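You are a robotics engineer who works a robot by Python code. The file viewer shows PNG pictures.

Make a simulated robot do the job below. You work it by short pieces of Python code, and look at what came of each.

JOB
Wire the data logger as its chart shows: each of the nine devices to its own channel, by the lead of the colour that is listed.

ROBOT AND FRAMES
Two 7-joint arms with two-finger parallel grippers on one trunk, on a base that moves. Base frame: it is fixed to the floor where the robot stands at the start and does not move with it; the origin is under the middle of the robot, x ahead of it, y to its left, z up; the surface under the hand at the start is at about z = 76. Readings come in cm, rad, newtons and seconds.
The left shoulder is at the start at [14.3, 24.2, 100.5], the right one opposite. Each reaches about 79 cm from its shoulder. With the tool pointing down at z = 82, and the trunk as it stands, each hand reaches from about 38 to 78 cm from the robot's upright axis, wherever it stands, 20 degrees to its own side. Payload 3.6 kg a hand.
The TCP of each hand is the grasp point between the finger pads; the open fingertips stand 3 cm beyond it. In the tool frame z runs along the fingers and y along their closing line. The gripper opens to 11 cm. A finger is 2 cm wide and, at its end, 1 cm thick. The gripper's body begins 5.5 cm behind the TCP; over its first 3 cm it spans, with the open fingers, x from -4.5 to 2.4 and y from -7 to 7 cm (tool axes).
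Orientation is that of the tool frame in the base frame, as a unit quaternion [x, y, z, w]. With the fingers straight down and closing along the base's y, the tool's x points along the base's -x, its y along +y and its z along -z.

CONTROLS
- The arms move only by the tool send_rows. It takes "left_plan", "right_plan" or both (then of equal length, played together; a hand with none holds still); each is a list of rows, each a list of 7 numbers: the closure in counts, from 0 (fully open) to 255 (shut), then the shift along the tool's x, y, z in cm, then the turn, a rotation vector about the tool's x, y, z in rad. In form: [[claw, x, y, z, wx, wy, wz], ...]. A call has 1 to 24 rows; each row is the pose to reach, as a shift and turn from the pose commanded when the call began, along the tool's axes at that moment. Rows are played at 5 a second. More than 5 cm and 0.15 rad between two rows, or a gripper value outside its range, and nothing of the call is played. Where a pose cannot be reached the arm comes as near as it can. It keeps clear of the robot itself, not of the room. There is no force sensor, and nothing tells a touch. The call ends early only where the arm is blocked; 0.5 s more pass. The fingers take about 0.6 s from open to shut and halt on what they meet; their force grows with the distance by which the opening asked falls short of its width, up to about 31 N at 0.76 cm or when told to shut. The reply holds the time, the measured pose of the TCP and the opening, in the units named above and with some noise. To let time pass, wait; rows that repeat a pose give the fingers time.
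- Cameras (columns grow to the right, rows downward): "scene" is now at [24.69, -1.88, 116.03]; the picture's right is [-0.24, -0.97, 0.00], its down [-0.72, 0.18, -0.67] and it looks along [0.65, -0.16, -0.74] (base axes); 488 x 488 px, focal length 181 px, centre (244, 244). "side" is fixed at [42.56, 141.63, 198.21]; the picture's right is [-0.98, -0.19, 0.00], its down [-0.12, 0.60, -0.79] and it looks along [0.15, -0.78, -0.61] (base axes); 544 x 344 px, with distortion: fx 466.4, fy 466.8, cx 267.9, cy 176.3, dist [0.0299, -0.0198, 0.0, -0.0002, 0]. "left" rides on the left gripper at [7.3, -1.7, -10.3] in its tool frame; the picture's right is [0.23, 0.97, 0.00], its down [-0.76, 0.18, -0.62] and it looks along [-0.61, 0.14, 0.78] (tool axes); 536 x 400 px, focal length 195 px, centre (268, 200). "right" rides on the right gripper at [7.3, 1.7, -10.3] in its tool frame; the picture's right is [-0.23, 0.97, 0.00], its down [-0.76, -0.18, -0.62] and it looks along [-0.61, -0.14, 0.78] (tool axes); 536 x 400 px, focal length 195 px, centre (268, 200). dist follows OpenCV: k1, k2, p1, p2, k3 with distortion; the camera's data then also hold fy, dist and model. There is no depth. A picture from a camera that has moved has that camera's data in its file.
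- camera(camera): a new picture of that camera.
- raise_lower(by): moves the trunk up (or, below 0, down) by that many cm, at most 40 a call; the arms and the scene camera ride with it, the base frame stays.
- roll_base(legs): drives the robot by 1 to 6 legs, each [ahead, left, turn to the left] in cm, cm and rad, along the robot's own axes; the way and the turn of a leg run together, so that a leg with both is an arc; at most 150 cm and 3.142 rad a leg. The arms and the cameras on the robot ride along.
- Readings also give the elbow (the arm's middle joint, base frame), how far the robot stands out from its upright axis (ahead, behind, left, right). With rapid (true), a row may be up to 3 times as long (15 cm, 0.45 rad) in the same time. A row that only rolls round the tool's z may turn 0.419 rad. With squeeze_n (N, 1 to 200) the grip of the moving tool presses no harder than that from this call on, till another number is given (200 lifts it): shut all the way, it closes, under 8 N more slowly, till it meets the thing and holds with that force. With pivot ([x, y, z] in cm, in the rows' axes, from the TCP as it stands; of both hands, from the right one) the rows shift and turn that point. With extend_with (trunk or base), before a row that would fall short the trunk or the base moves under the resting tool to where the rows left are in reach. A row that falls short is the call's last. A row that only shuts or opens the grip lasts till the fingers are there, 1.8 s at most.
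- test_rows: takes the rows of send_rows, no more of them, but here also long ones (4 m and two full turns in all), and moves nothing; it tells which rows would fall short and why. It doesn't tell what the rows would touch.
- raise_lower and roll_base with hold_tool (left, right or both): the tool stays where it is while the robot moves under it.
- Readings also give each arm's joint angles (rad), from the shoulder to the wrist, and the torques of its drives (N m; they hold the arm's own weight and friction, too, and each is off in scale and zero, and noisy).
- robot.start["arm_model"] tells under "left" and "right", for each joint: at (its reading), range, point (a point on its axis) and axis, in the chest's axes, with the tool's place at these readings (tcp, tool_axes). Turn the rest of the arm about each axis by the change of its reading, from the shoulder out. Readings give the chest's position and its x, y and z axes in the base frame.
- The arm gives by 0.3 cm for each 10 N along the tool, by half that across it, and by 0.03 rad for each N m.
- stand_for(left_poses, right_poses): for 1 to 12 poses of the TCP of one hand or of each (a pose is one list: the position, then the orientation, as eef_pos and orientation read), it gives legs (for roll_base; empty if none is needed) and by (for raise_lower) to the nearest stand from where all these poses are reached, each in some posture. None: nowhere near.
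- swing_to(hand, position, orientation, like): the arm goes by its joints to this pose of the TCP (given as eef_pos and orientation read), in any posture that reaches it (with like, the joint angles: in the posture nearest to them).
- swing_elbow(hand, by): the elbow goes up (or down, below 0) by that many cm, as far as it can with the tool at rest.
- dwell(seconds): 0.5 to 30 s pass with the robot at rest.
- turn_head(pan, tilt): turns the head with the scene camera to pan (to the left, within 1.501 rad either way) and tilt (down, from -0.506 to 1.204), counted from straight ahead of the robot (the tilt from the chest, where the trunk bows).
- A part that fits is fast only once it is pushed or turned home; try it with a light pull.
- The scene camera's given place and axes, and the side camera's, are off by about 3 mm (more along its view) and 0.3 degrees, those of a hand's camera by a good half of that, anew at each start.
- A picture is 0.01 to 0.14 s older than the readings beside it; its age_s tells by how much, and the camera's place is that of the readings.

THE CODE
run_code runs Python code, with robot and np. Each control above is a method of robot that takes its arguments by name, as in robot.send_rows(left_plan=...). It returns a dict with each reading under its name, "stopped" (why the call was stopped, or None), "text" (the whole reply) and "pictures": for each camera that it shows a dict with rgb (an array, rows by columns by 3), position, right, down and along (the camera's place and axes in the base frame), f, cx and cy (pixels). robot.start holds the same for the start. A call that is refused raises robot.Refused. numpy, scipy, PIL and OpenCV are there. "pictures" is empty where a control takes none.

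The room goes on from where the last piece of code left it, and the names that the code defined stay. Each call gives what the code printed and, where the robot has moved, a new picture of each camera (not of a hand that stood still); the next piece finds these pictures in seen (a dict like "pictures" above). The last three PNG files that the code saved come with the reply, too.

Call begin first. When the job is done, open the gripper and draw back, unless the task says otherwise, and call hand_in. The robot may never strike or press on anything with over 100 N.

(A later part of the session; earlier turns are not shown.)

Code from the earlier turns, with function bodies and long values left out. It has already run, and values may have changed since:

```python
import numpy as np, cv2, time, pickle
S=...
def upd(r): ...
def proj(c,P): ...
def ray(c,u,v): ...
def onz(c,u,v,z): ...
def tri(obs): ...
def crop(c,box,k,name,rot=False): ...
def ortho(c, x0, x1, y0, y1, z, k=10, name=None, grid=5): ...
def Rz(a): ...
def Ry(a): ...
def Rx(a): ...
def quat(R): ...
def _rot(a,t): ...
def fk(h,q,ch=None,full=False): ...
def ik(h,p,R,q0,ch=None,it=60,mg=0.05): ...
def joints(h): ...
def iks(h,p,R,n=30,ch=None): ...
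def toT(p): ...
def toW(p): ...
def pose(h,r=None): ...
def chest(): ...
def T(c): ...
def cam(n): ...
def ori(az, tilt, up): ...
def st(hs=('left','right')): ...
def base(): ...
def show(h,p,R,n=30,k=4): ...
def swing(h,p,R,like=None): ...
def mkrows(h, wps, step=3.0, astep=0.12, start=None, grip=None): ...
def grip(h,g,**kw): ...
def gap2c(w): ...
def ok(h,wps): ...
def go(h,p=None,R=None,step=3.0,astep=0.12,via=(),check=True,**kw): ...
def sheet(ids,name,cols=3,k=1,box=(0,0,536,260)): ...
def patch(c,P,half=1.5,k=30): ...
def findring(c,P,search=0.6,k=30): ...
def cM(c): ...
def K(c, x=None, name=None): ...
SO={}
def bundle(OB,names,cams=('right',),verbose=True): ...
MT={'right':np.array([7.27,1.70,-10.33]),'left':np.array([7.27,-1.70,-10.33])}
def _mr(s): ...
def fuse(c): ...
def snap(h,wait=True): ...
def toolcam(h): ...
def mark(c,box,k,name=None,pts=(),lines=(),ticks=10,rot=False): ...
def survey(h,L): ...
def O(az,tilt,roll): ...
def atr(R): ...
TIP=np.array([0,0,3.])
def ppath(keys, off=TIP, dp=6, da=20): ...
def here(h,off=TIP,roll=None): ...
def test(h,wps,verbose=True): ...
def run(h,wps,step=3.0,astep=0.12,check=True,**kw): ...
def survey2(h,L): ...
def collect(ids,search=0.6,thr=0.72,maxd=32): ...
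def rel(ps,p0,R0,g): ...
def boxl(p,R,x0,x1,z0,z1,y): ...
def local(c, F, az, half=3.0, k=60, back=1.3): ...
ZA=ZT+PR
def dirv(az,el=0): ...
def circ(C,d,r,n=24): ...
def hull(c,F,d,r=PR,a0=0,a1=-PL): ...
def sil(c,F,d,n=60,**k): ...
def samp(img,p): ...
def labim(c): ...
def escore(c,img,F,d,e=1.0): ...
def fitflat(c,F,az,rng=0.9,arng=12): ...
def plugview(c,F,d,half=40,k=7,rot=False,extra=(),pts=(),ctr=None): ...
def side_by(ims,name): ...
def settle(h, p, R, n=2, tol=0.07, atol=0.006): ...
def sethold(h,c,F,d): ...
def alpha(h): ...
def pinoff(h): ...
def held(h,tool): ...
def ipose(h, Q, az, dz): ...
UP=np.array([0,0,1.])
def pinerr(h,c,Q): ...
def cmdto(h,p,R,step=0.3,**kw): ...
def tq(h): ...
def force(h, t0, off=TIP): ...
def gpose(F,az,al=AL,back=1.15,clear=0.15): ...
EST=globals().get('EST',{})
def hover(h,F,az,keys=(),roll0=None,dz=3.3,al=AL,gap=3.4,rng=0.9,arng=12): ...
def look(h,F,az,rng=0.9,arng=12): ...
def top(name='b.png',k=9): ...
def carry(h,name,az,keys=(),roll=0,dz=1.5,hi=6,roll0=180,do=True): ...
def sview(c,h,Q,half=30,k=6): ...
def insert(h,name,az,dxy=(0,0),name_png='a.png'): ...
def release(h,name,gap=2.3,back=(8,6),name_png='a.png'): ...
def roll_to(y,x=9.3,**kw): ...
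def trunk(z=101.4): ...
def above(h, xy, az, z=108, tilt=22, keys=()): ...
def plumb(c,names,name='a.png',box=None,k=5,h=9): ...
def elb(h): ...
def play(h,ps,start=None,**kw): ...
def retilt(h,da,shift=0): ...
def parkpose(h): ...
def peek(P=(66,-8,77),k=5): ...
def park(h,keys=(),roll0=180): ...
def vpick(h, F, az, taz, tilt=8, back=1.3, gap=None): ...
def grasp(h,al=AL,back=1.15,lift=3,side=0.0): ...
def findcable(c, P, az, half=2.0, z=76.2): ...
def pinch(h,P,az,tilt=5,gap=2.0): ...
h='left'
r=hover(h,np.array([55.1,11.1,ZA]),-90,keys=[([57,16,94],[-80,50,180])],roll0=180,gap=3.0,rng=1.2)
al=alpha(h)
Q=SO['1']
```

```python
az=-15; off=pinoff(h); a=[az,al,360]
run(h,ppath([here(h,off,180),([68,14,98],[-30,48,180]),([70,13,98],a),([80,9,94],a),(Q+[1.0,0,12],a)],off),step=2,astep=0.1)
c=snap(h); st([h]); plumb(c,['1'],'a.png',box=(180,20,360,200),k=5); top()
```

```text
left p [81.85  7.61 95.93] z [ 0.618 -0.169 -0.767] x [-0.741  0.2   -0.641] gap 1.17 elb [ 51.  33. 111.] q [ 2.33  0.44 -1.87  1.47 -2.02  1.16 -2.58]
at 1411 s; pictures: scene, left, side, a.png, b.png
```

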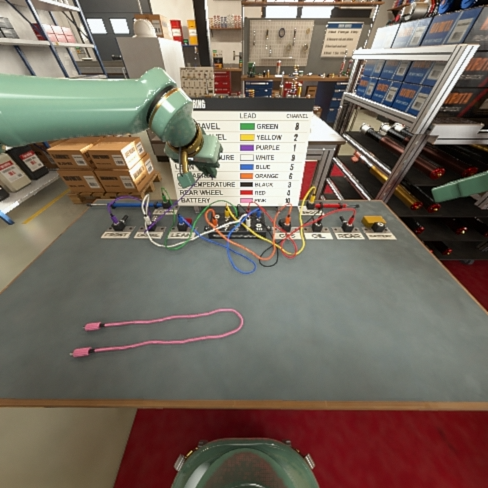

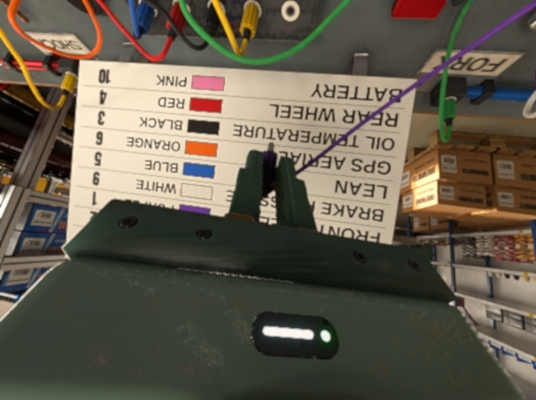

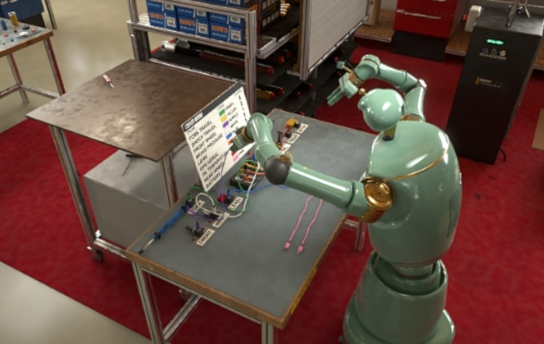

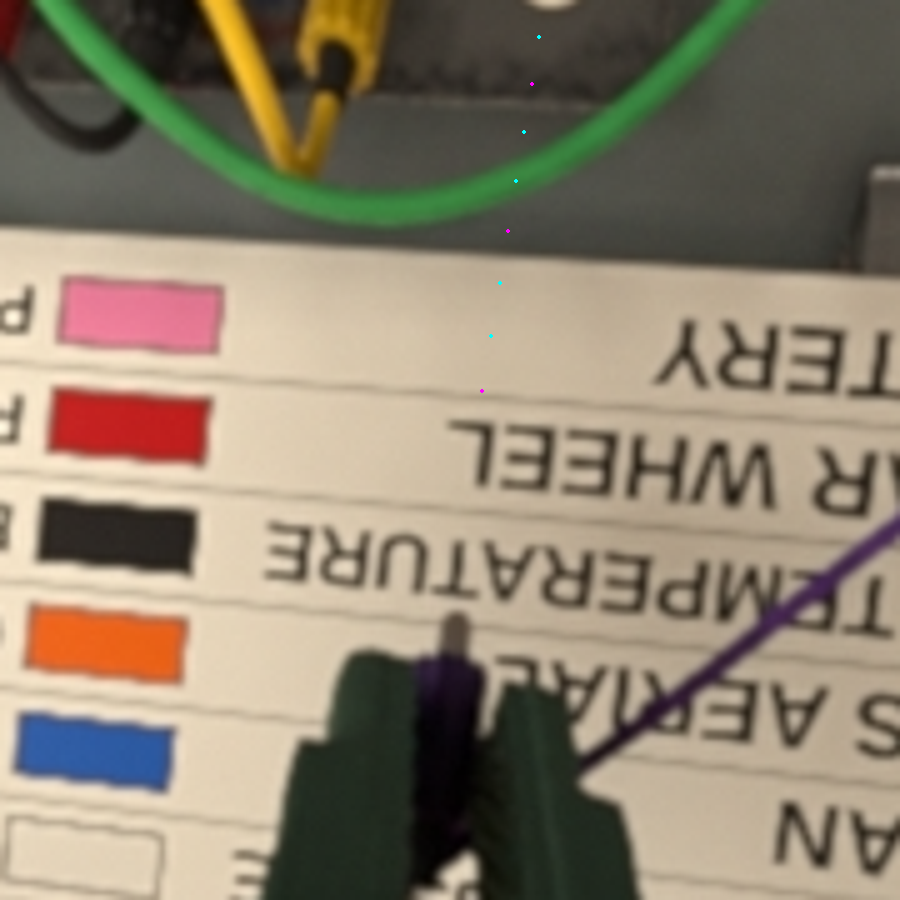

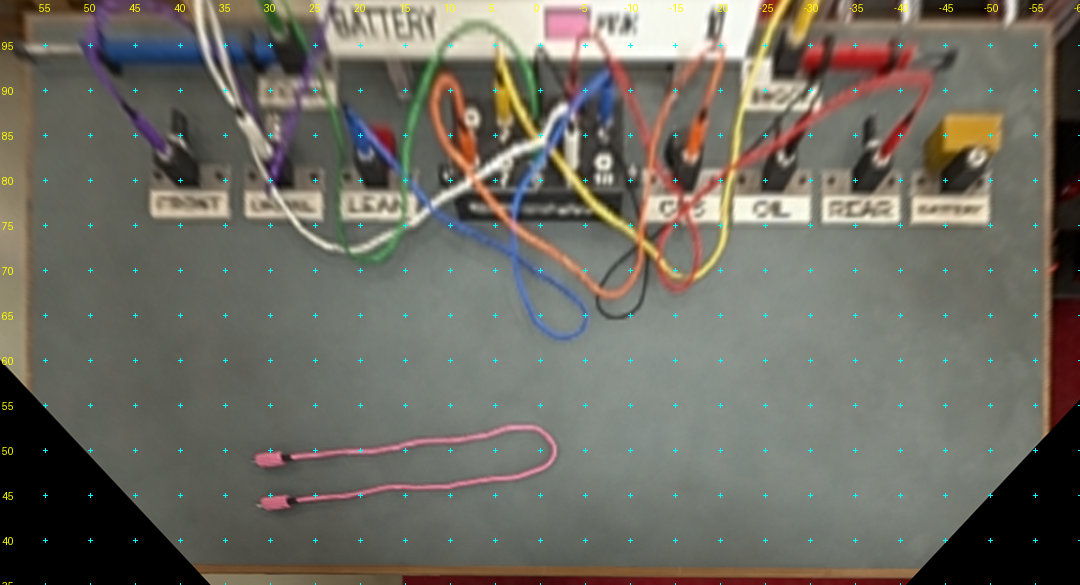

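```python
ims=[]; t0=tq(h)
for dx,dz in ((1.0,6),(0.8,3.5),(0.2,1.6)):
    go(h,*ipose(h,Q+[dx,0,0],az,dz),step=0.8); c=snap(h); print(pinerr(h,c,Q),force(h,t0).round(1)); ims.append(sview(c,h,Q,half=60,k=4))
side_by(ims,'a.png'); top()
```

```text
[ 1.015 -0.023  5.906] [ 1.  -0.7 -0.9]
[0.814 0.07  3.614] [ 0.9 -0.6 -0.6]
[ 0.266 -0.119  1.669] [ 1.  -0.3 -0.2]
at 1417 s; pictures: scene, left, side, a.png, b.png
```

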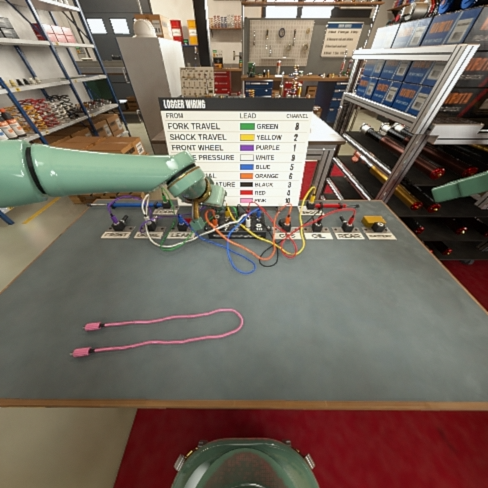

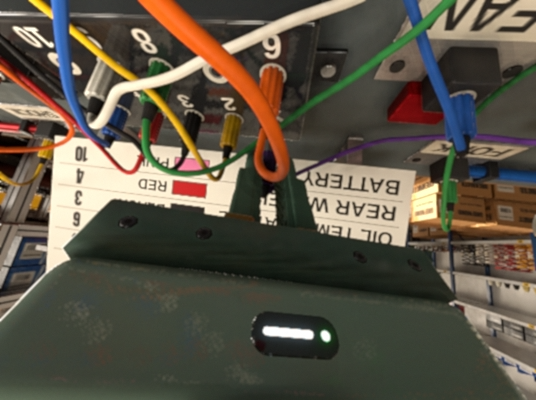

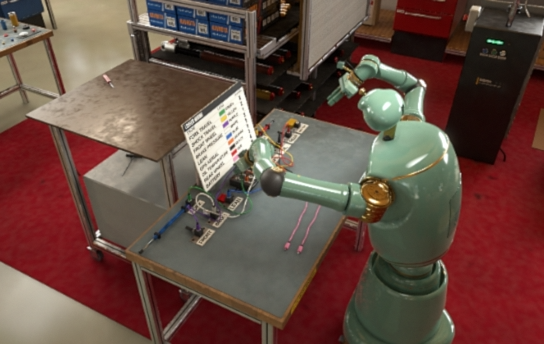

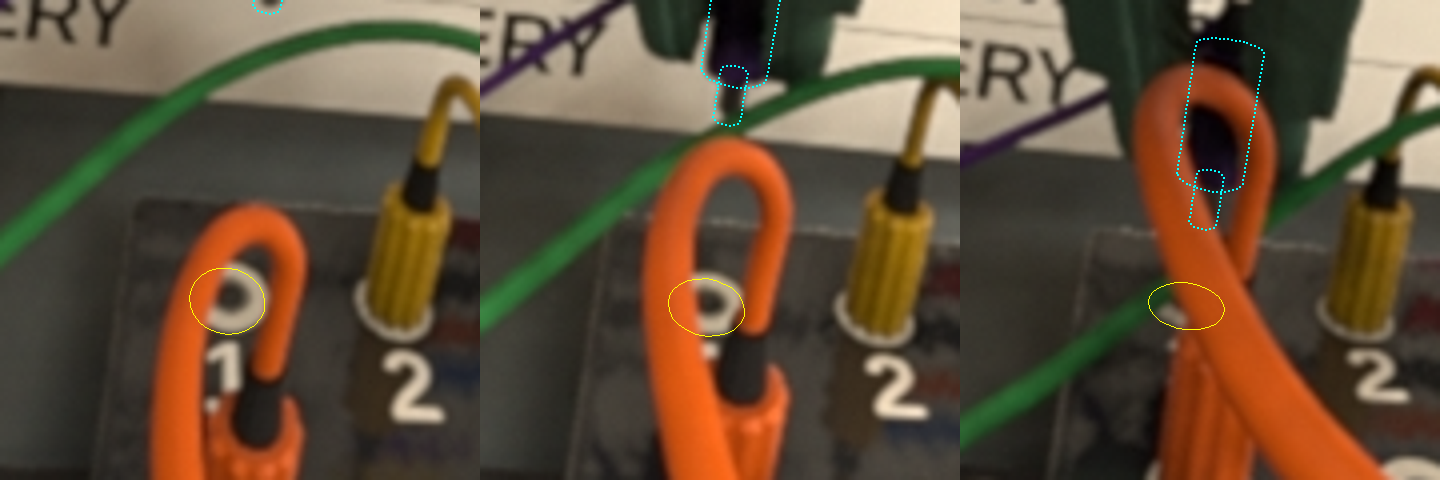

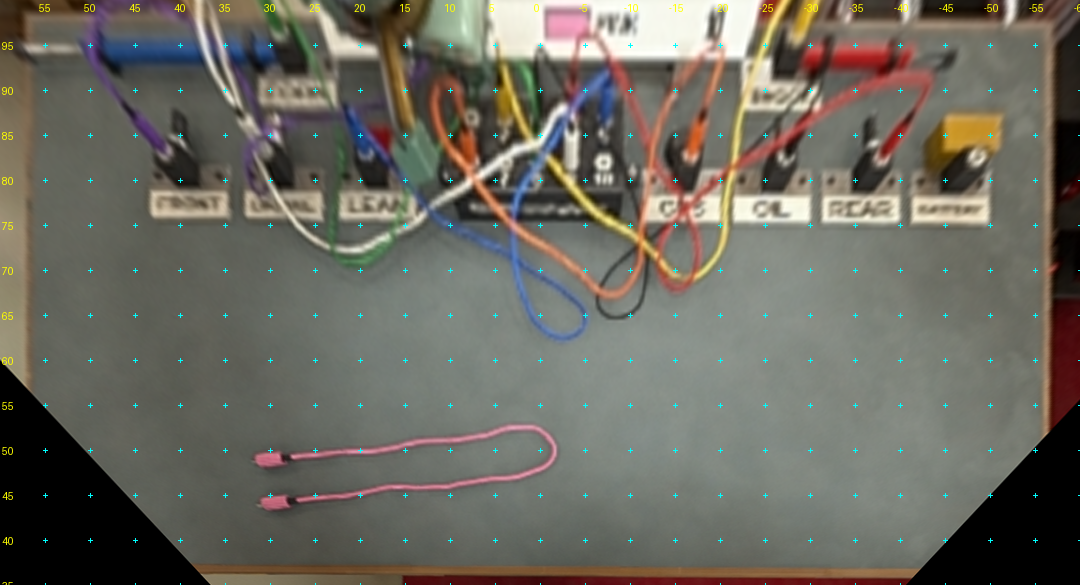

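```python
g='right'; off=MT[g]
w=ppath([here(g,off,180),([68,-20,108],[45,55,180]),([78,-12,104],[65,62,180])],off)
for p_,R_ in w[-1:]: print('tcp',p_,'tip',p_+R_@TIP)
print(pose('left')[0], toT(S['last']['left_elbow']), ok(g,w))
```

```text
tcp [78.871 -6.109 92.731] tip [79.991 -3.708 91.323]
[80.967  7.379 85.35 ] [ 52.582  32.893 106.36 ] True
at 1417 s; pictures: scene, side
```

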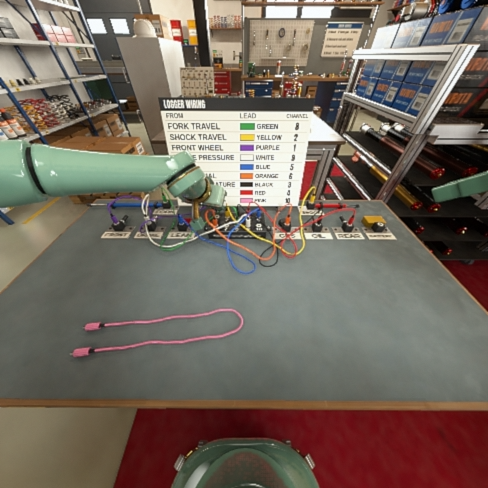

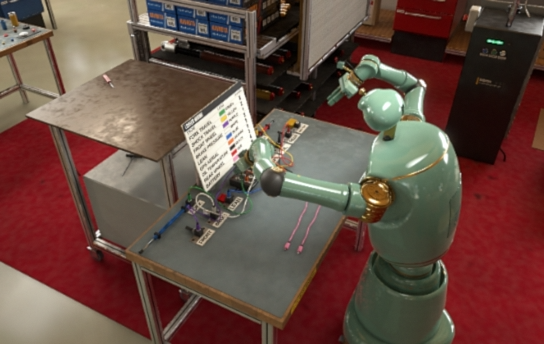

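```python
w=ppath([here(g,off,180),([68,-24,107],[45,55,180]),([78,-19,102],[68,66,180])],off)
for p_,R_ in w[-1:]: print('tcp',p_,'tip',p_+R_@TIP)
run(g,w,step=2); cr=snap(g); st([g]); uv=proj(cr,Q)[0]
mark(cr,(int(uv[0]-50),int(uv[1]-50),int(uv[0]+50),int(uv[1]+50)),9,'a.png',lines=[circ(Q,UP,0.76)]); print(uv)
```

```text
tcp [ 78.851 -12.355  91.157] tip [79.878 -9.814 89.937]
right p [ 78.72 -12.26  91.06] z [ 0.341  0.847 -0.406] x [0.151 0.377 0.914] gap 2.57 elb [ 48. -44.  94.] q [ 1.63  0.72 -1.17  1.48 -1.38  0.88 -0.96]
[251.465 129.826]
at 1424 s; pictures: scene, right, side, a.png
```

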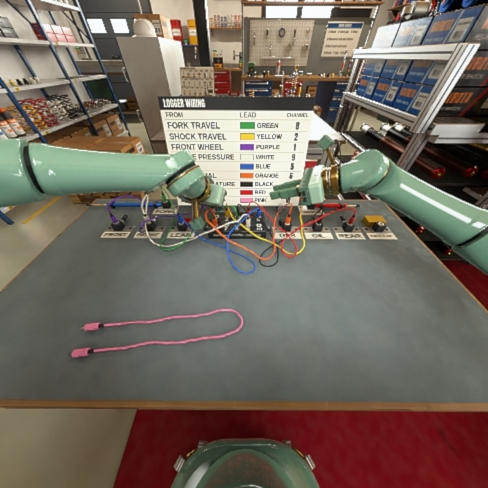

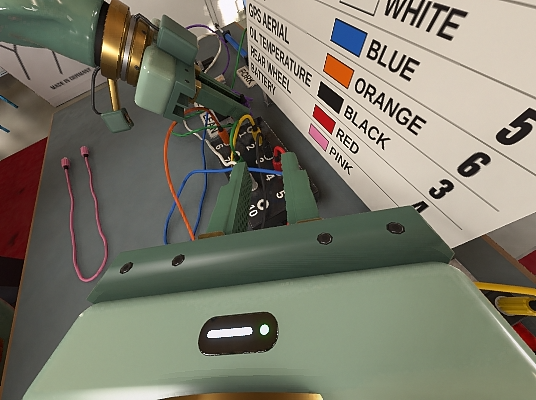

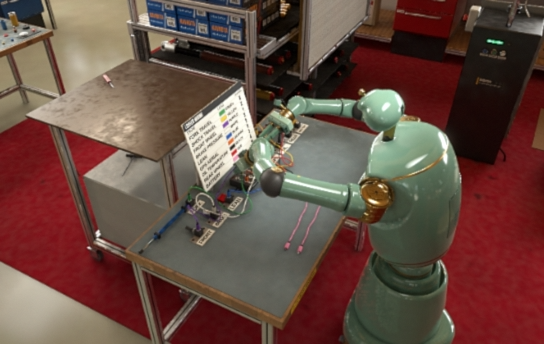

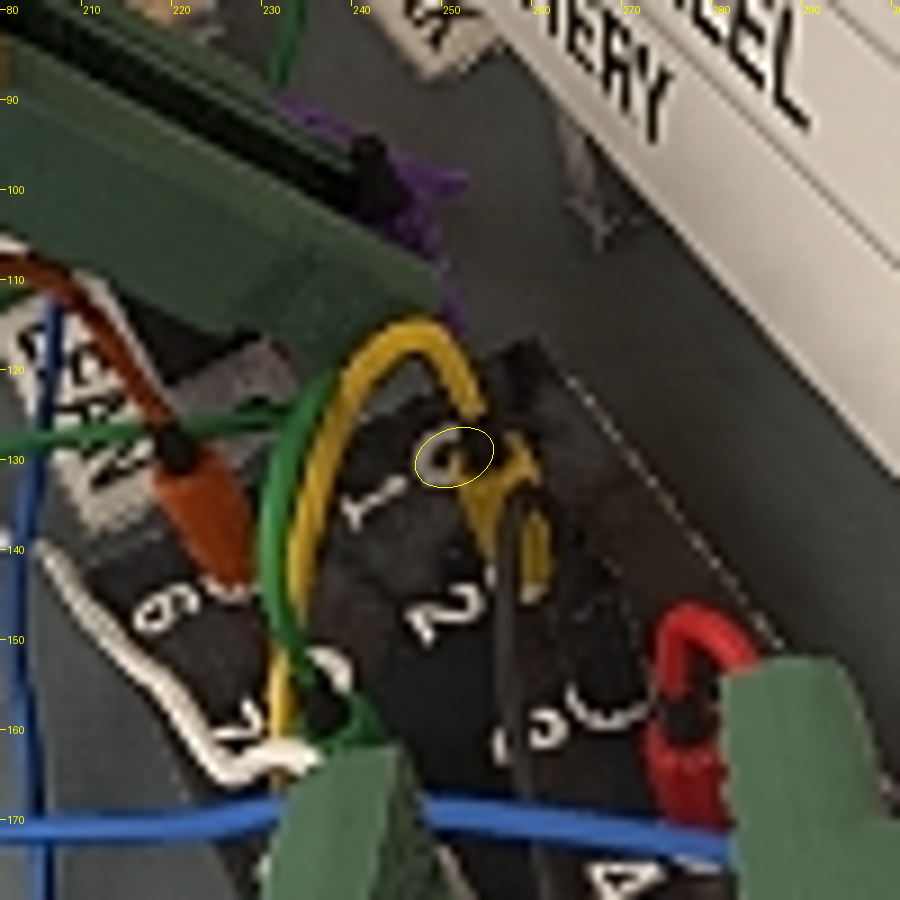

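```python
good=insert(h,'1',az,dxy=(0.03,0)); cr=snap(g); mark(cr,(int(uv[0]-50),int(uv[1]-50),int(uv[0]+50),int(uv[1]+50)),9,'b.png',lines=[circ(Q,UP,0.76)])
```

```text
above [-0.003  0.157  0.551] ring (array([0.171, 0.15 , 0.   ]), 0.45)
   0.0 [-0.085  0.029 -0.098] [ 1.3 -1.   1.8]
   -0.4 [-0.092  0.107 -0.208] [-0.2 -0.5  4.3]
   -0.8 [-0.114  0.064 -0.474] [-0.2 -0.2  7.8]
   -1.2 [-0.016  0.044 -0.548] [-0.4  0.4 11.2]
   -1.6 [-0.048 -0.041 -0.986] [-0.5 -0.1 11. ]
   -1.9 [-0.012 -0.025 -0.888] [ 0.1 -0.2 14.4]
pull [-0.128  0.068 -0.906] [ 0.4 -0.5 -5.3]
push [-0.082  0.057 -0.985] [ 1.  -2.6  9.5]
seated
at 1439 s; pictures: scene, left, side, a.png, b.png
```

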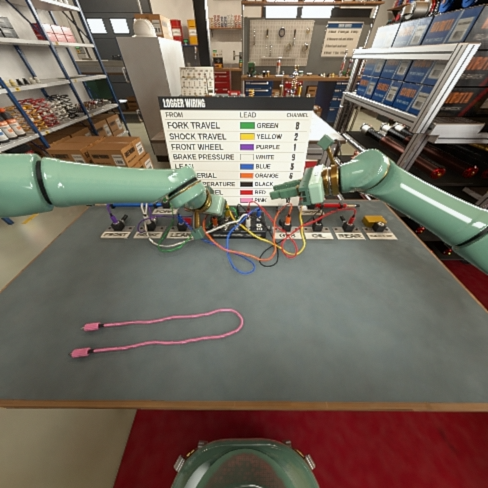

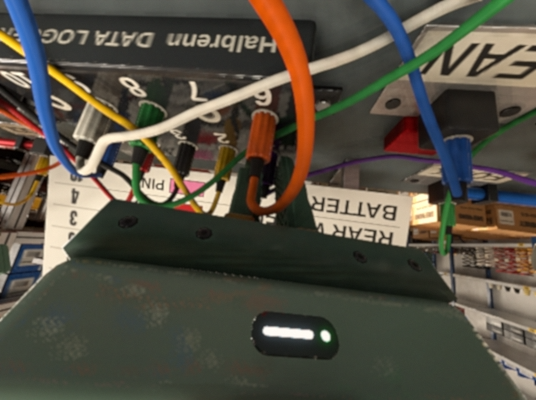

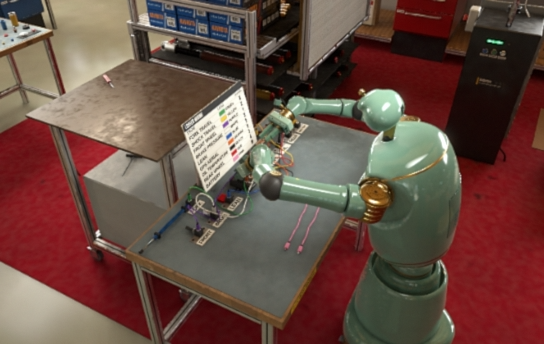

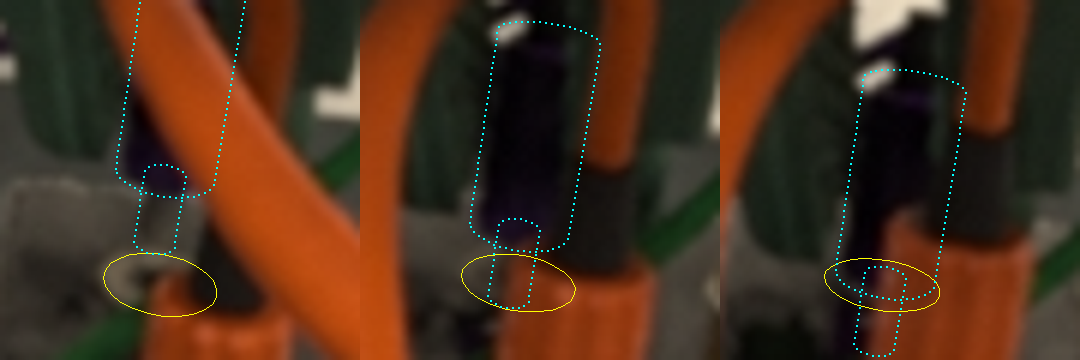

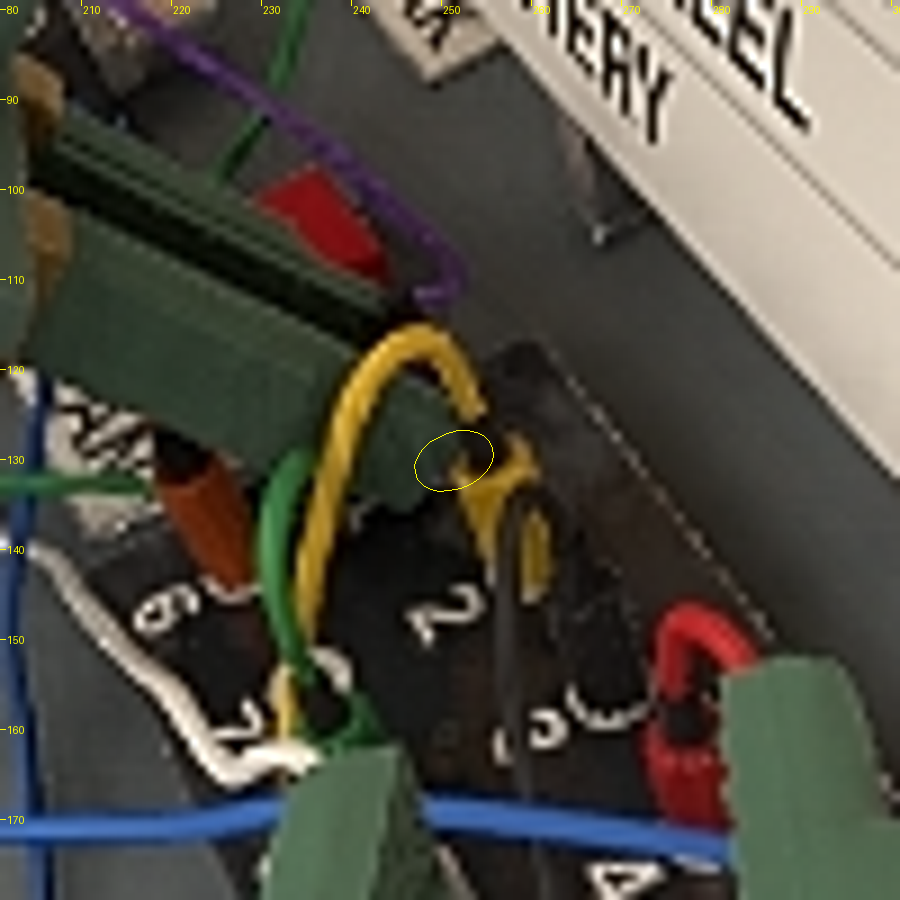

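```python
t0=tq(h); Qd=Q+[0.03,0,0]
cmdto(h,*ipose(h,Qd,az,-2.05),step=0.25); c=snap(h); print(pinerr(h,c,Q),force(h,t0).round(1))
cmdto(h,*ipose(h,Qd,az,-1.0),step=0.3)
release(h,'1',gap=2.2,back=(4,10))
cr=snap(g); mark(cr,(int(uv[0]-50),int(uv[1]-50),int(uv[0]+50),int(uv[1]+50)),9,'b.png',lines=[circ(Q,UP,0.76)])
```

```text
[-0.015 -0.028 -0.996] [-1.5  0.6 15.5]
at 1447 s; pictures: scene, left, side, a.png, b.png
```

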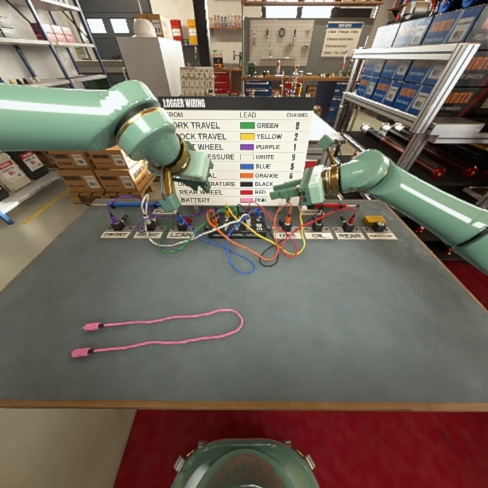

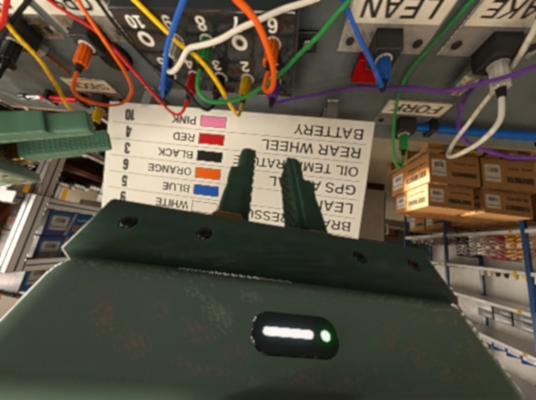

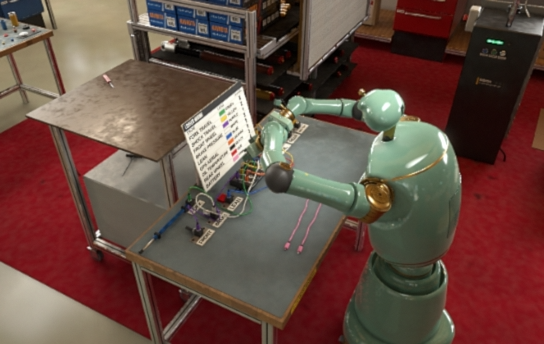

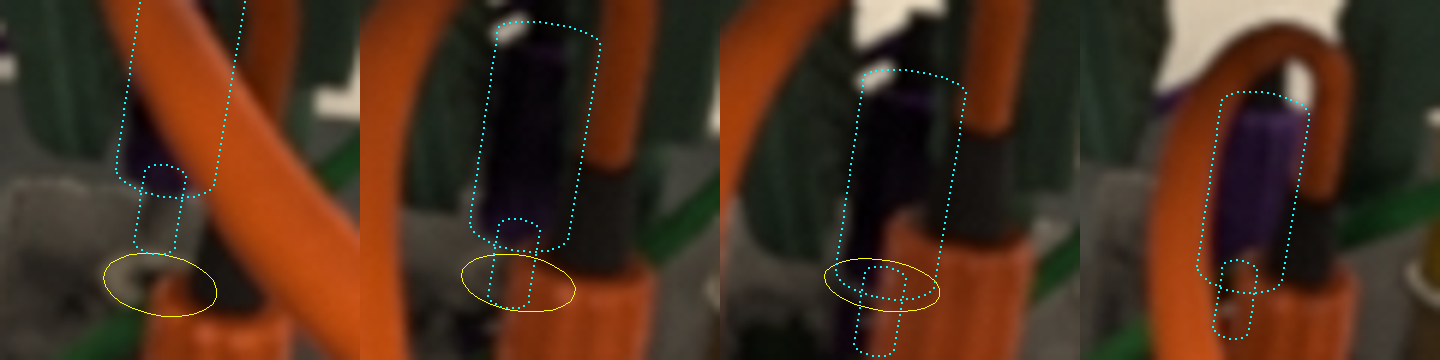

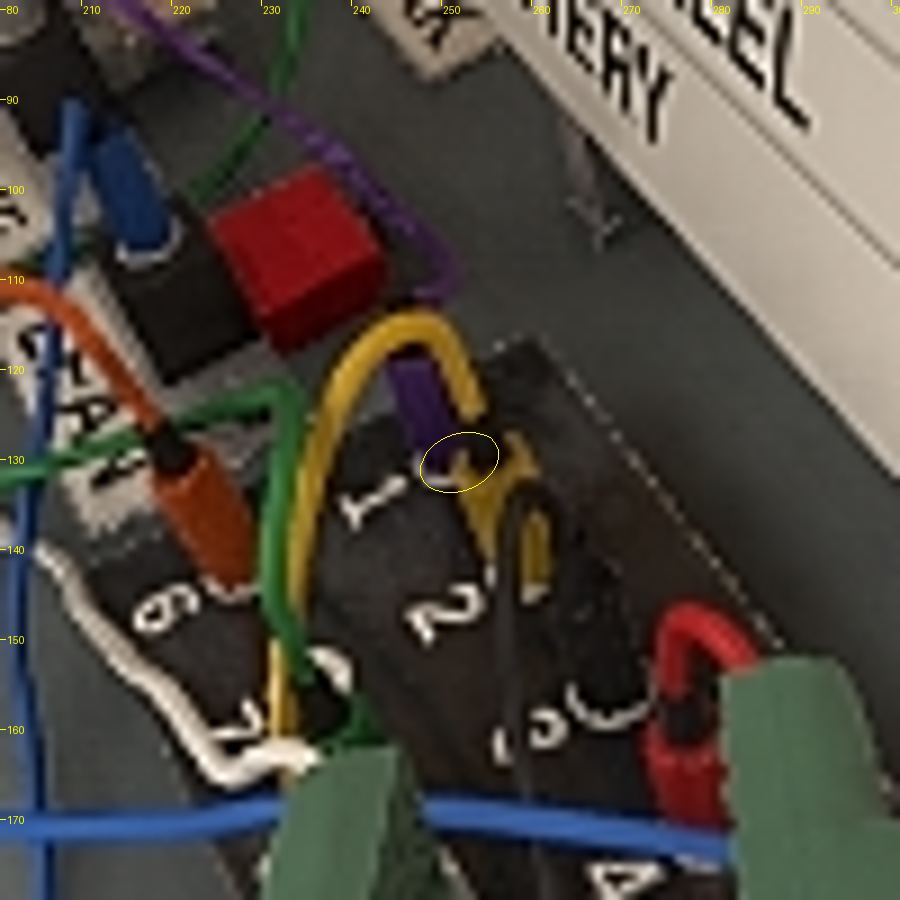

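```python
run(g,ppath([here(g,off,180),([68,-24,109],[45,52,180])],off),step=2); park(g)
run(h,ppath([here(h,roll=360),([69,13,100],[-15,42,360]),([66,14,102],[-22,42,180])])); park(h)
roll_to(38,x=2); trunk(); top(); st()
h='right'
r=hover(h,np.array([49.2,31.3,ZA]),95,keys=[([52,26,93],[85,50,180])],roll0=180,gap=3.0,rng=1.2); print(r if r is None else EST[h])
```

```text
base (array([ 1.746, 38.117]), np.float64(0.32906907487619463))
chest [ 15.114  39.096 101.46 ]
left p [ 49.9   69.43 102.8 ] z [ 0.61  -0.28  -0.742] x [ 0.673 -0.312  0.671] gap 2.15 elb [ 21.  93. 104.] q [ 2.3   1.46 -1.28  2.32 -1.91  1.65 -0.01]
right p [ 50.09   7.76 102.96] z [ 0.603  0.285 -0.745] x [0.673 0.32  0.667] gap 2.57 elb [ 20. -17. 103.] q [ 2.19  1.52 -1.18  2.3  -1.88  1.62 -0.06]
plug [48.755 31.432 76.65 ] az 97.5 score 4.88
right p [49.54 27.83 82.64] z [-0.064  0.762 -0.645] x [-0.053  0.643  0.764] gap 3.06 elb [ 34. -12.  96.] q [ 1.62  1.05 -1.42  2.13 -1.43  0.99 -1.08]
(array([48.755, 31.432, 76.65 ]), np.float64(97.51338277230812))
at 1473 s; pictures: scene, right, left, side, b.png, a.png
```

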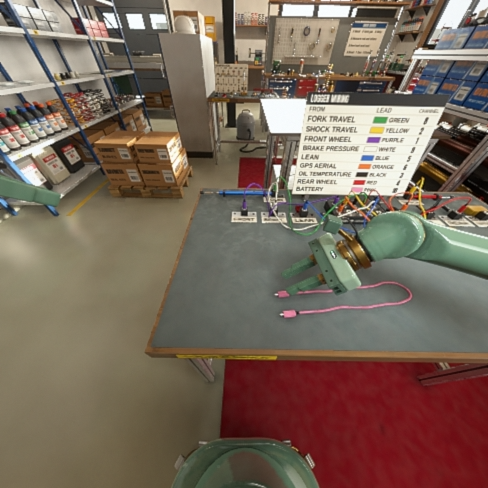

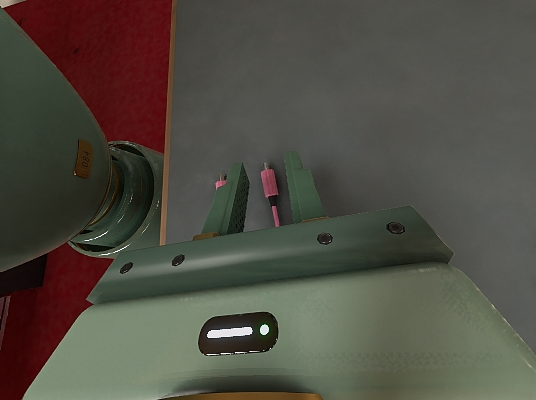

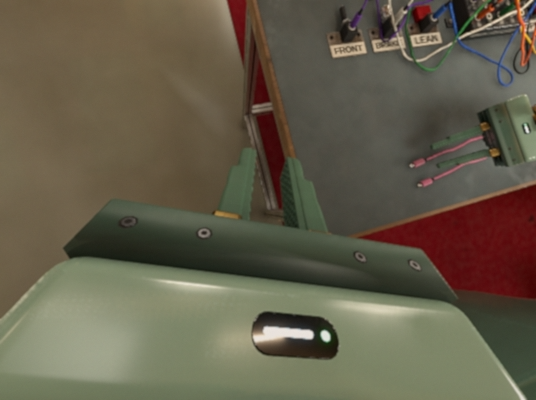

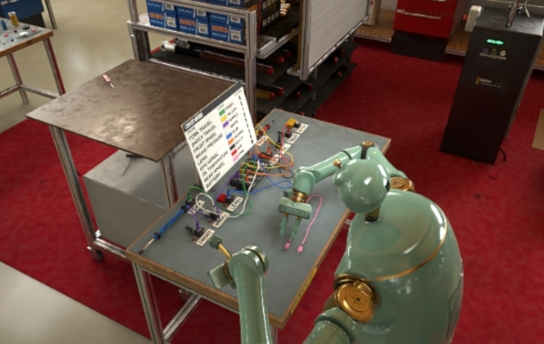

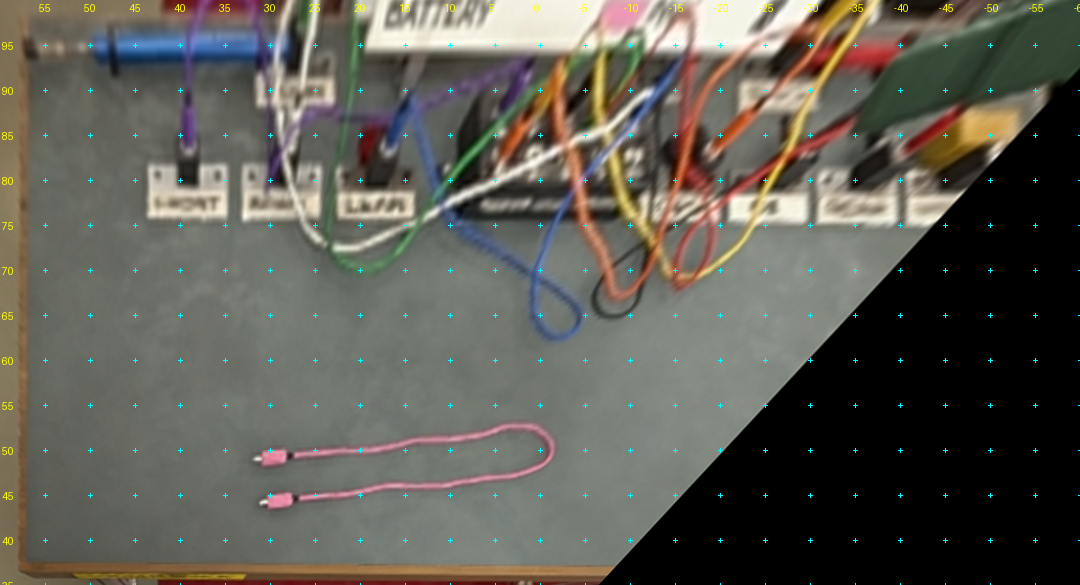

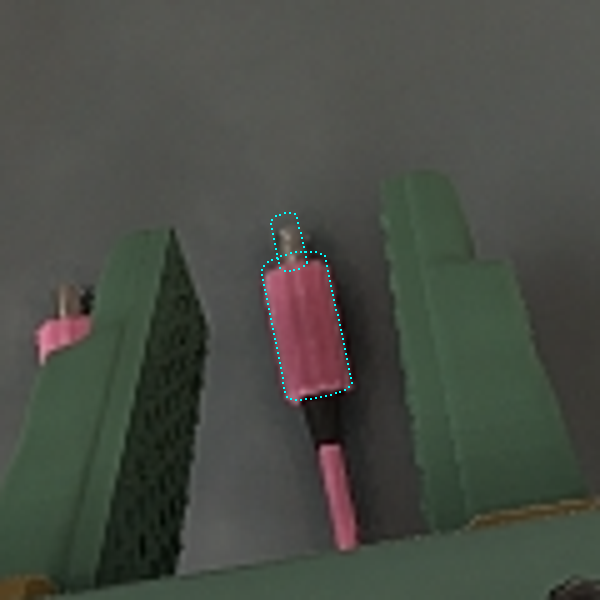

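```python
grasp(h); run(h,ppath([here(h,roll=180),([55,28,86],[85,50,180]),([57,22,95],[55,50,180])]),step=2); roll_to(15,x=2); top(); st([h])
```

```text
refit [-0.02  -0.183  0.   ] -0.9 4.89
f [ 0.  -0.1 -0.1]
down [ 0.062  0.12  -0.016] f [ 0.4  0.7 -0.9]
last fit [ 0.118 -0.088  0.   ]
gap 1.16
hold [0.423 0.    3.875] alpha 39.7
base (array([ 2.068, 15.145]), np.float64(0.38636485438927615))
right p [55.95 -3.13 96.95] z [ 0.433  0.633 -0.642] x [0.367 0.526 0.767] gap 1.16 elb [ 31. -37. 101.] q [ 1.94  1.2  -1.29  2.2  -1.74  1.09 -0.22]
at 1488 s; pictures: scene, right, left, side, a.png, b.png
```

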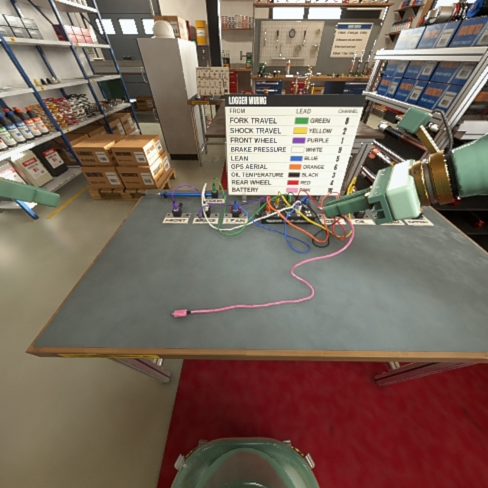

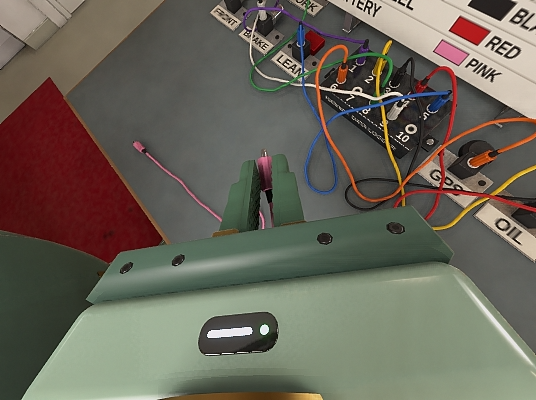

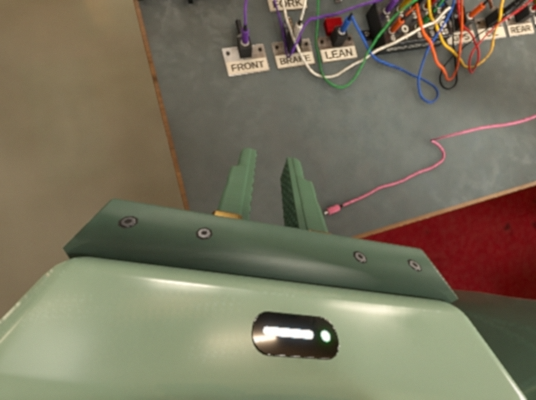

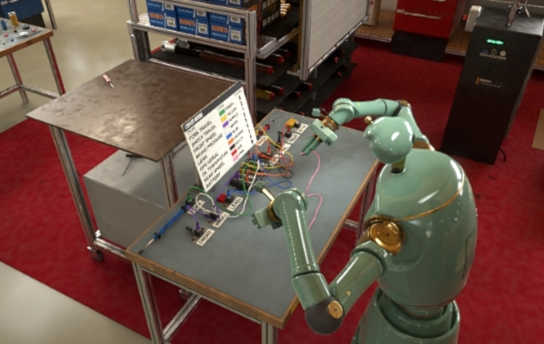

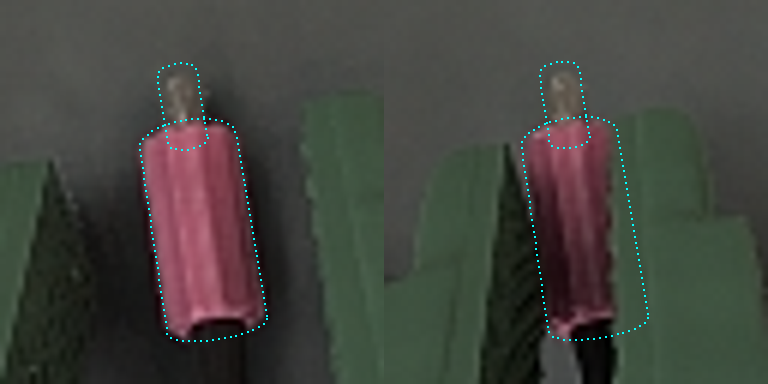

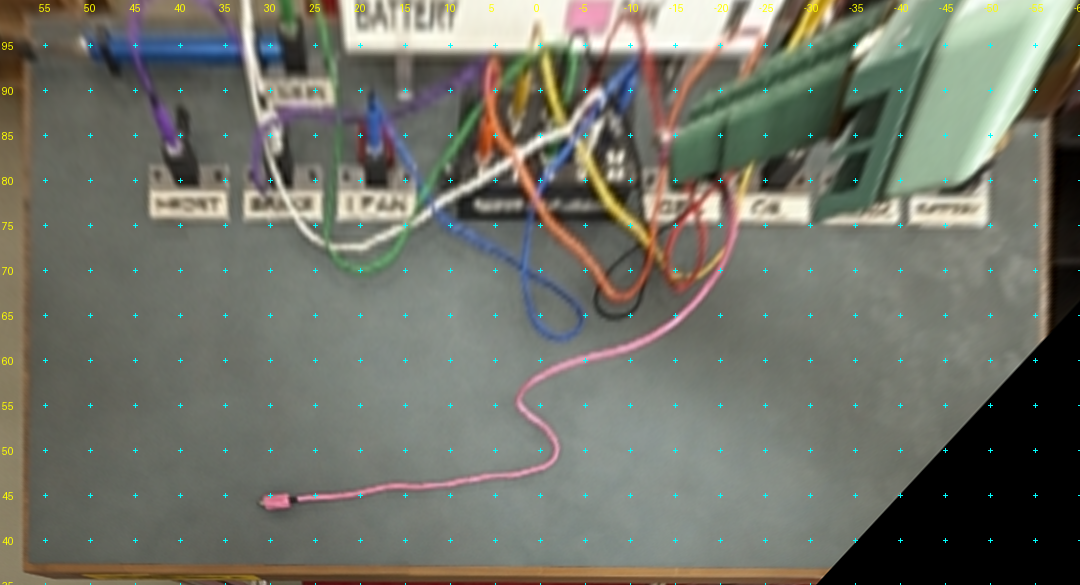

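```python
roll_to(-8,x=5); 
run(h,ppath([here(h,roll=180),([62,-38,93],[40,50,180]),([64,-48,93],[30,50,180])]),step=1.5); roll_to(-8); trunk(); top(); st([h]); al=alpha(h); Q=SO['BATTERY']
for roll,az in ((360,10),(360,20),(360,30),(0,0),(0,-15)):
    k=[([70,-47,94],[az,al,roll])]
    print(roll,az,carry(h,'BATTERY',az,k,roll=roll,hi=10,do=False))
```

```text
base (array([ 5.495, -8.05 ]), np.float64(0.7874353109808538))
base (array([ 9.407, -8.111]), np.float64(0.38636485438927615))
chest [ 21.708  -8.046 101.78 ]
right p [ 66.15 -48.75  94.98] z [ 0.663  0.383 -0.643] x [0.559 0.318 0.766] gap 1.16 elb [ 26. -63. 101.] q [ 1.79  1.6  -1.24  1.95 -1.62  1.04 -0.48]
360 10 True
360 20 True
360 30 True
0 0 True
0 -15 True
at 1497 s; pictures: scene, right, left, side, b.png
```

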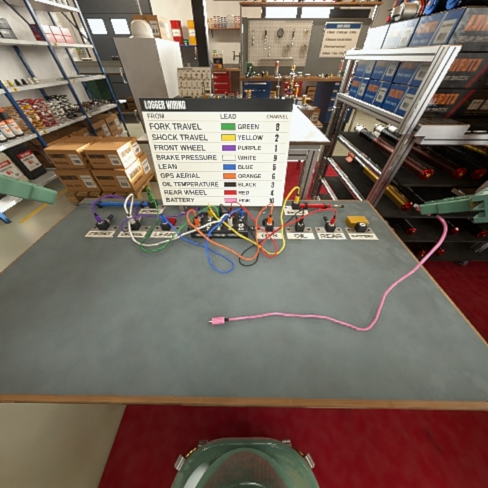

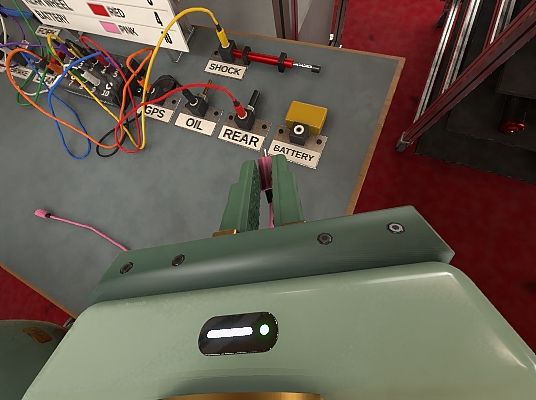

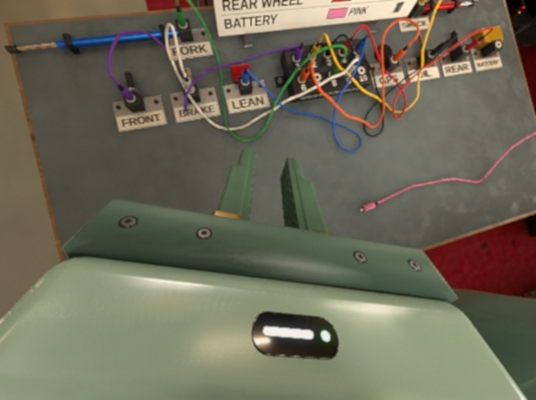

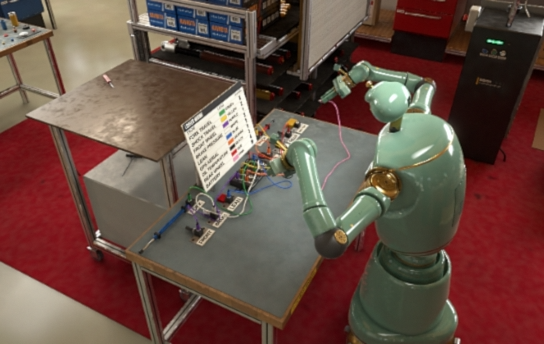

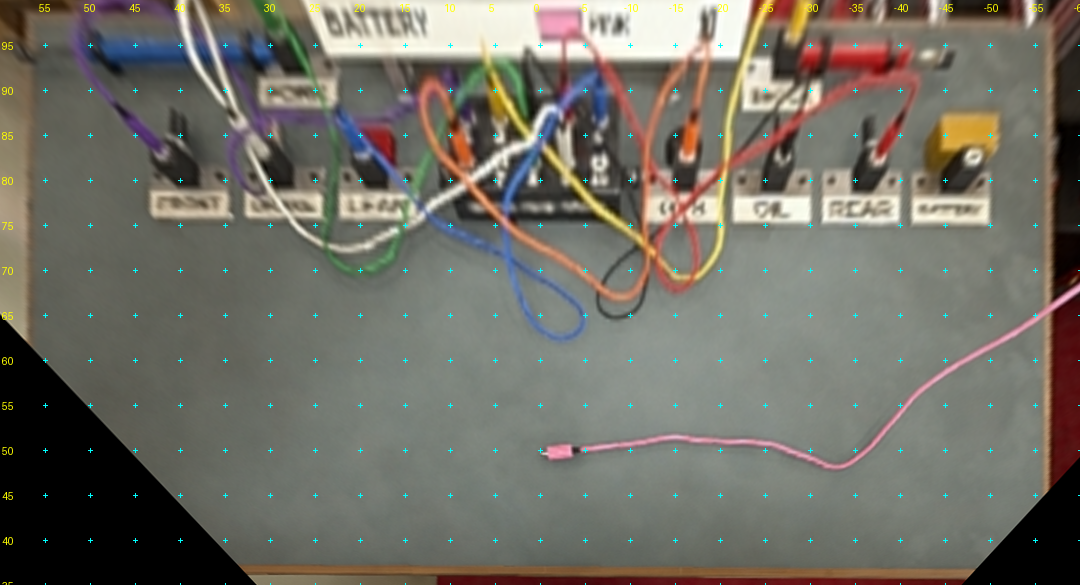

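```python
az=12; k=[([70,-47,94],[az,al,360])]
c=carry(h,'BATTERY',az,k,roll=360,hi=10,dz=4); ims=[sview(c,h,Q,half=45,k=5)]; print(findring(c,Q),Q)
go(h,*ipose(h,Q,az,1.3),step=1); c=snap(h); print(pinerr(h,c,Q),findring(c,Q)); ims.append(sview(c,h,Q,half=45,k=5)); side_by(ims,'a.png'); top()
```

```text
right p [ 77.65 -46.15  87.19] z [ 0.627  0.133 -0.767] x [-0.75  -0.163 -0.641] gap 1.16 elb [ 39. -59.  94.] q [ 1.39  1.07 -0.82  1.65 -2.37  1.39  3.  ]
pin [0.124 0.043 4.212]
(array([ 79.716, -45.796,  78.77 ]), array([255.223, 103.186]), 0.9319114685058594) [ 79.623 -45.742  78.77 ]
[-0.162  0.128  1.367] (array([ 79.572, -45.708,  78.77 ]), array([259.758, 133.833]), 0.9306646585464478)
at 1514 s; pictures: scene, right, side, a.png, b.png
```

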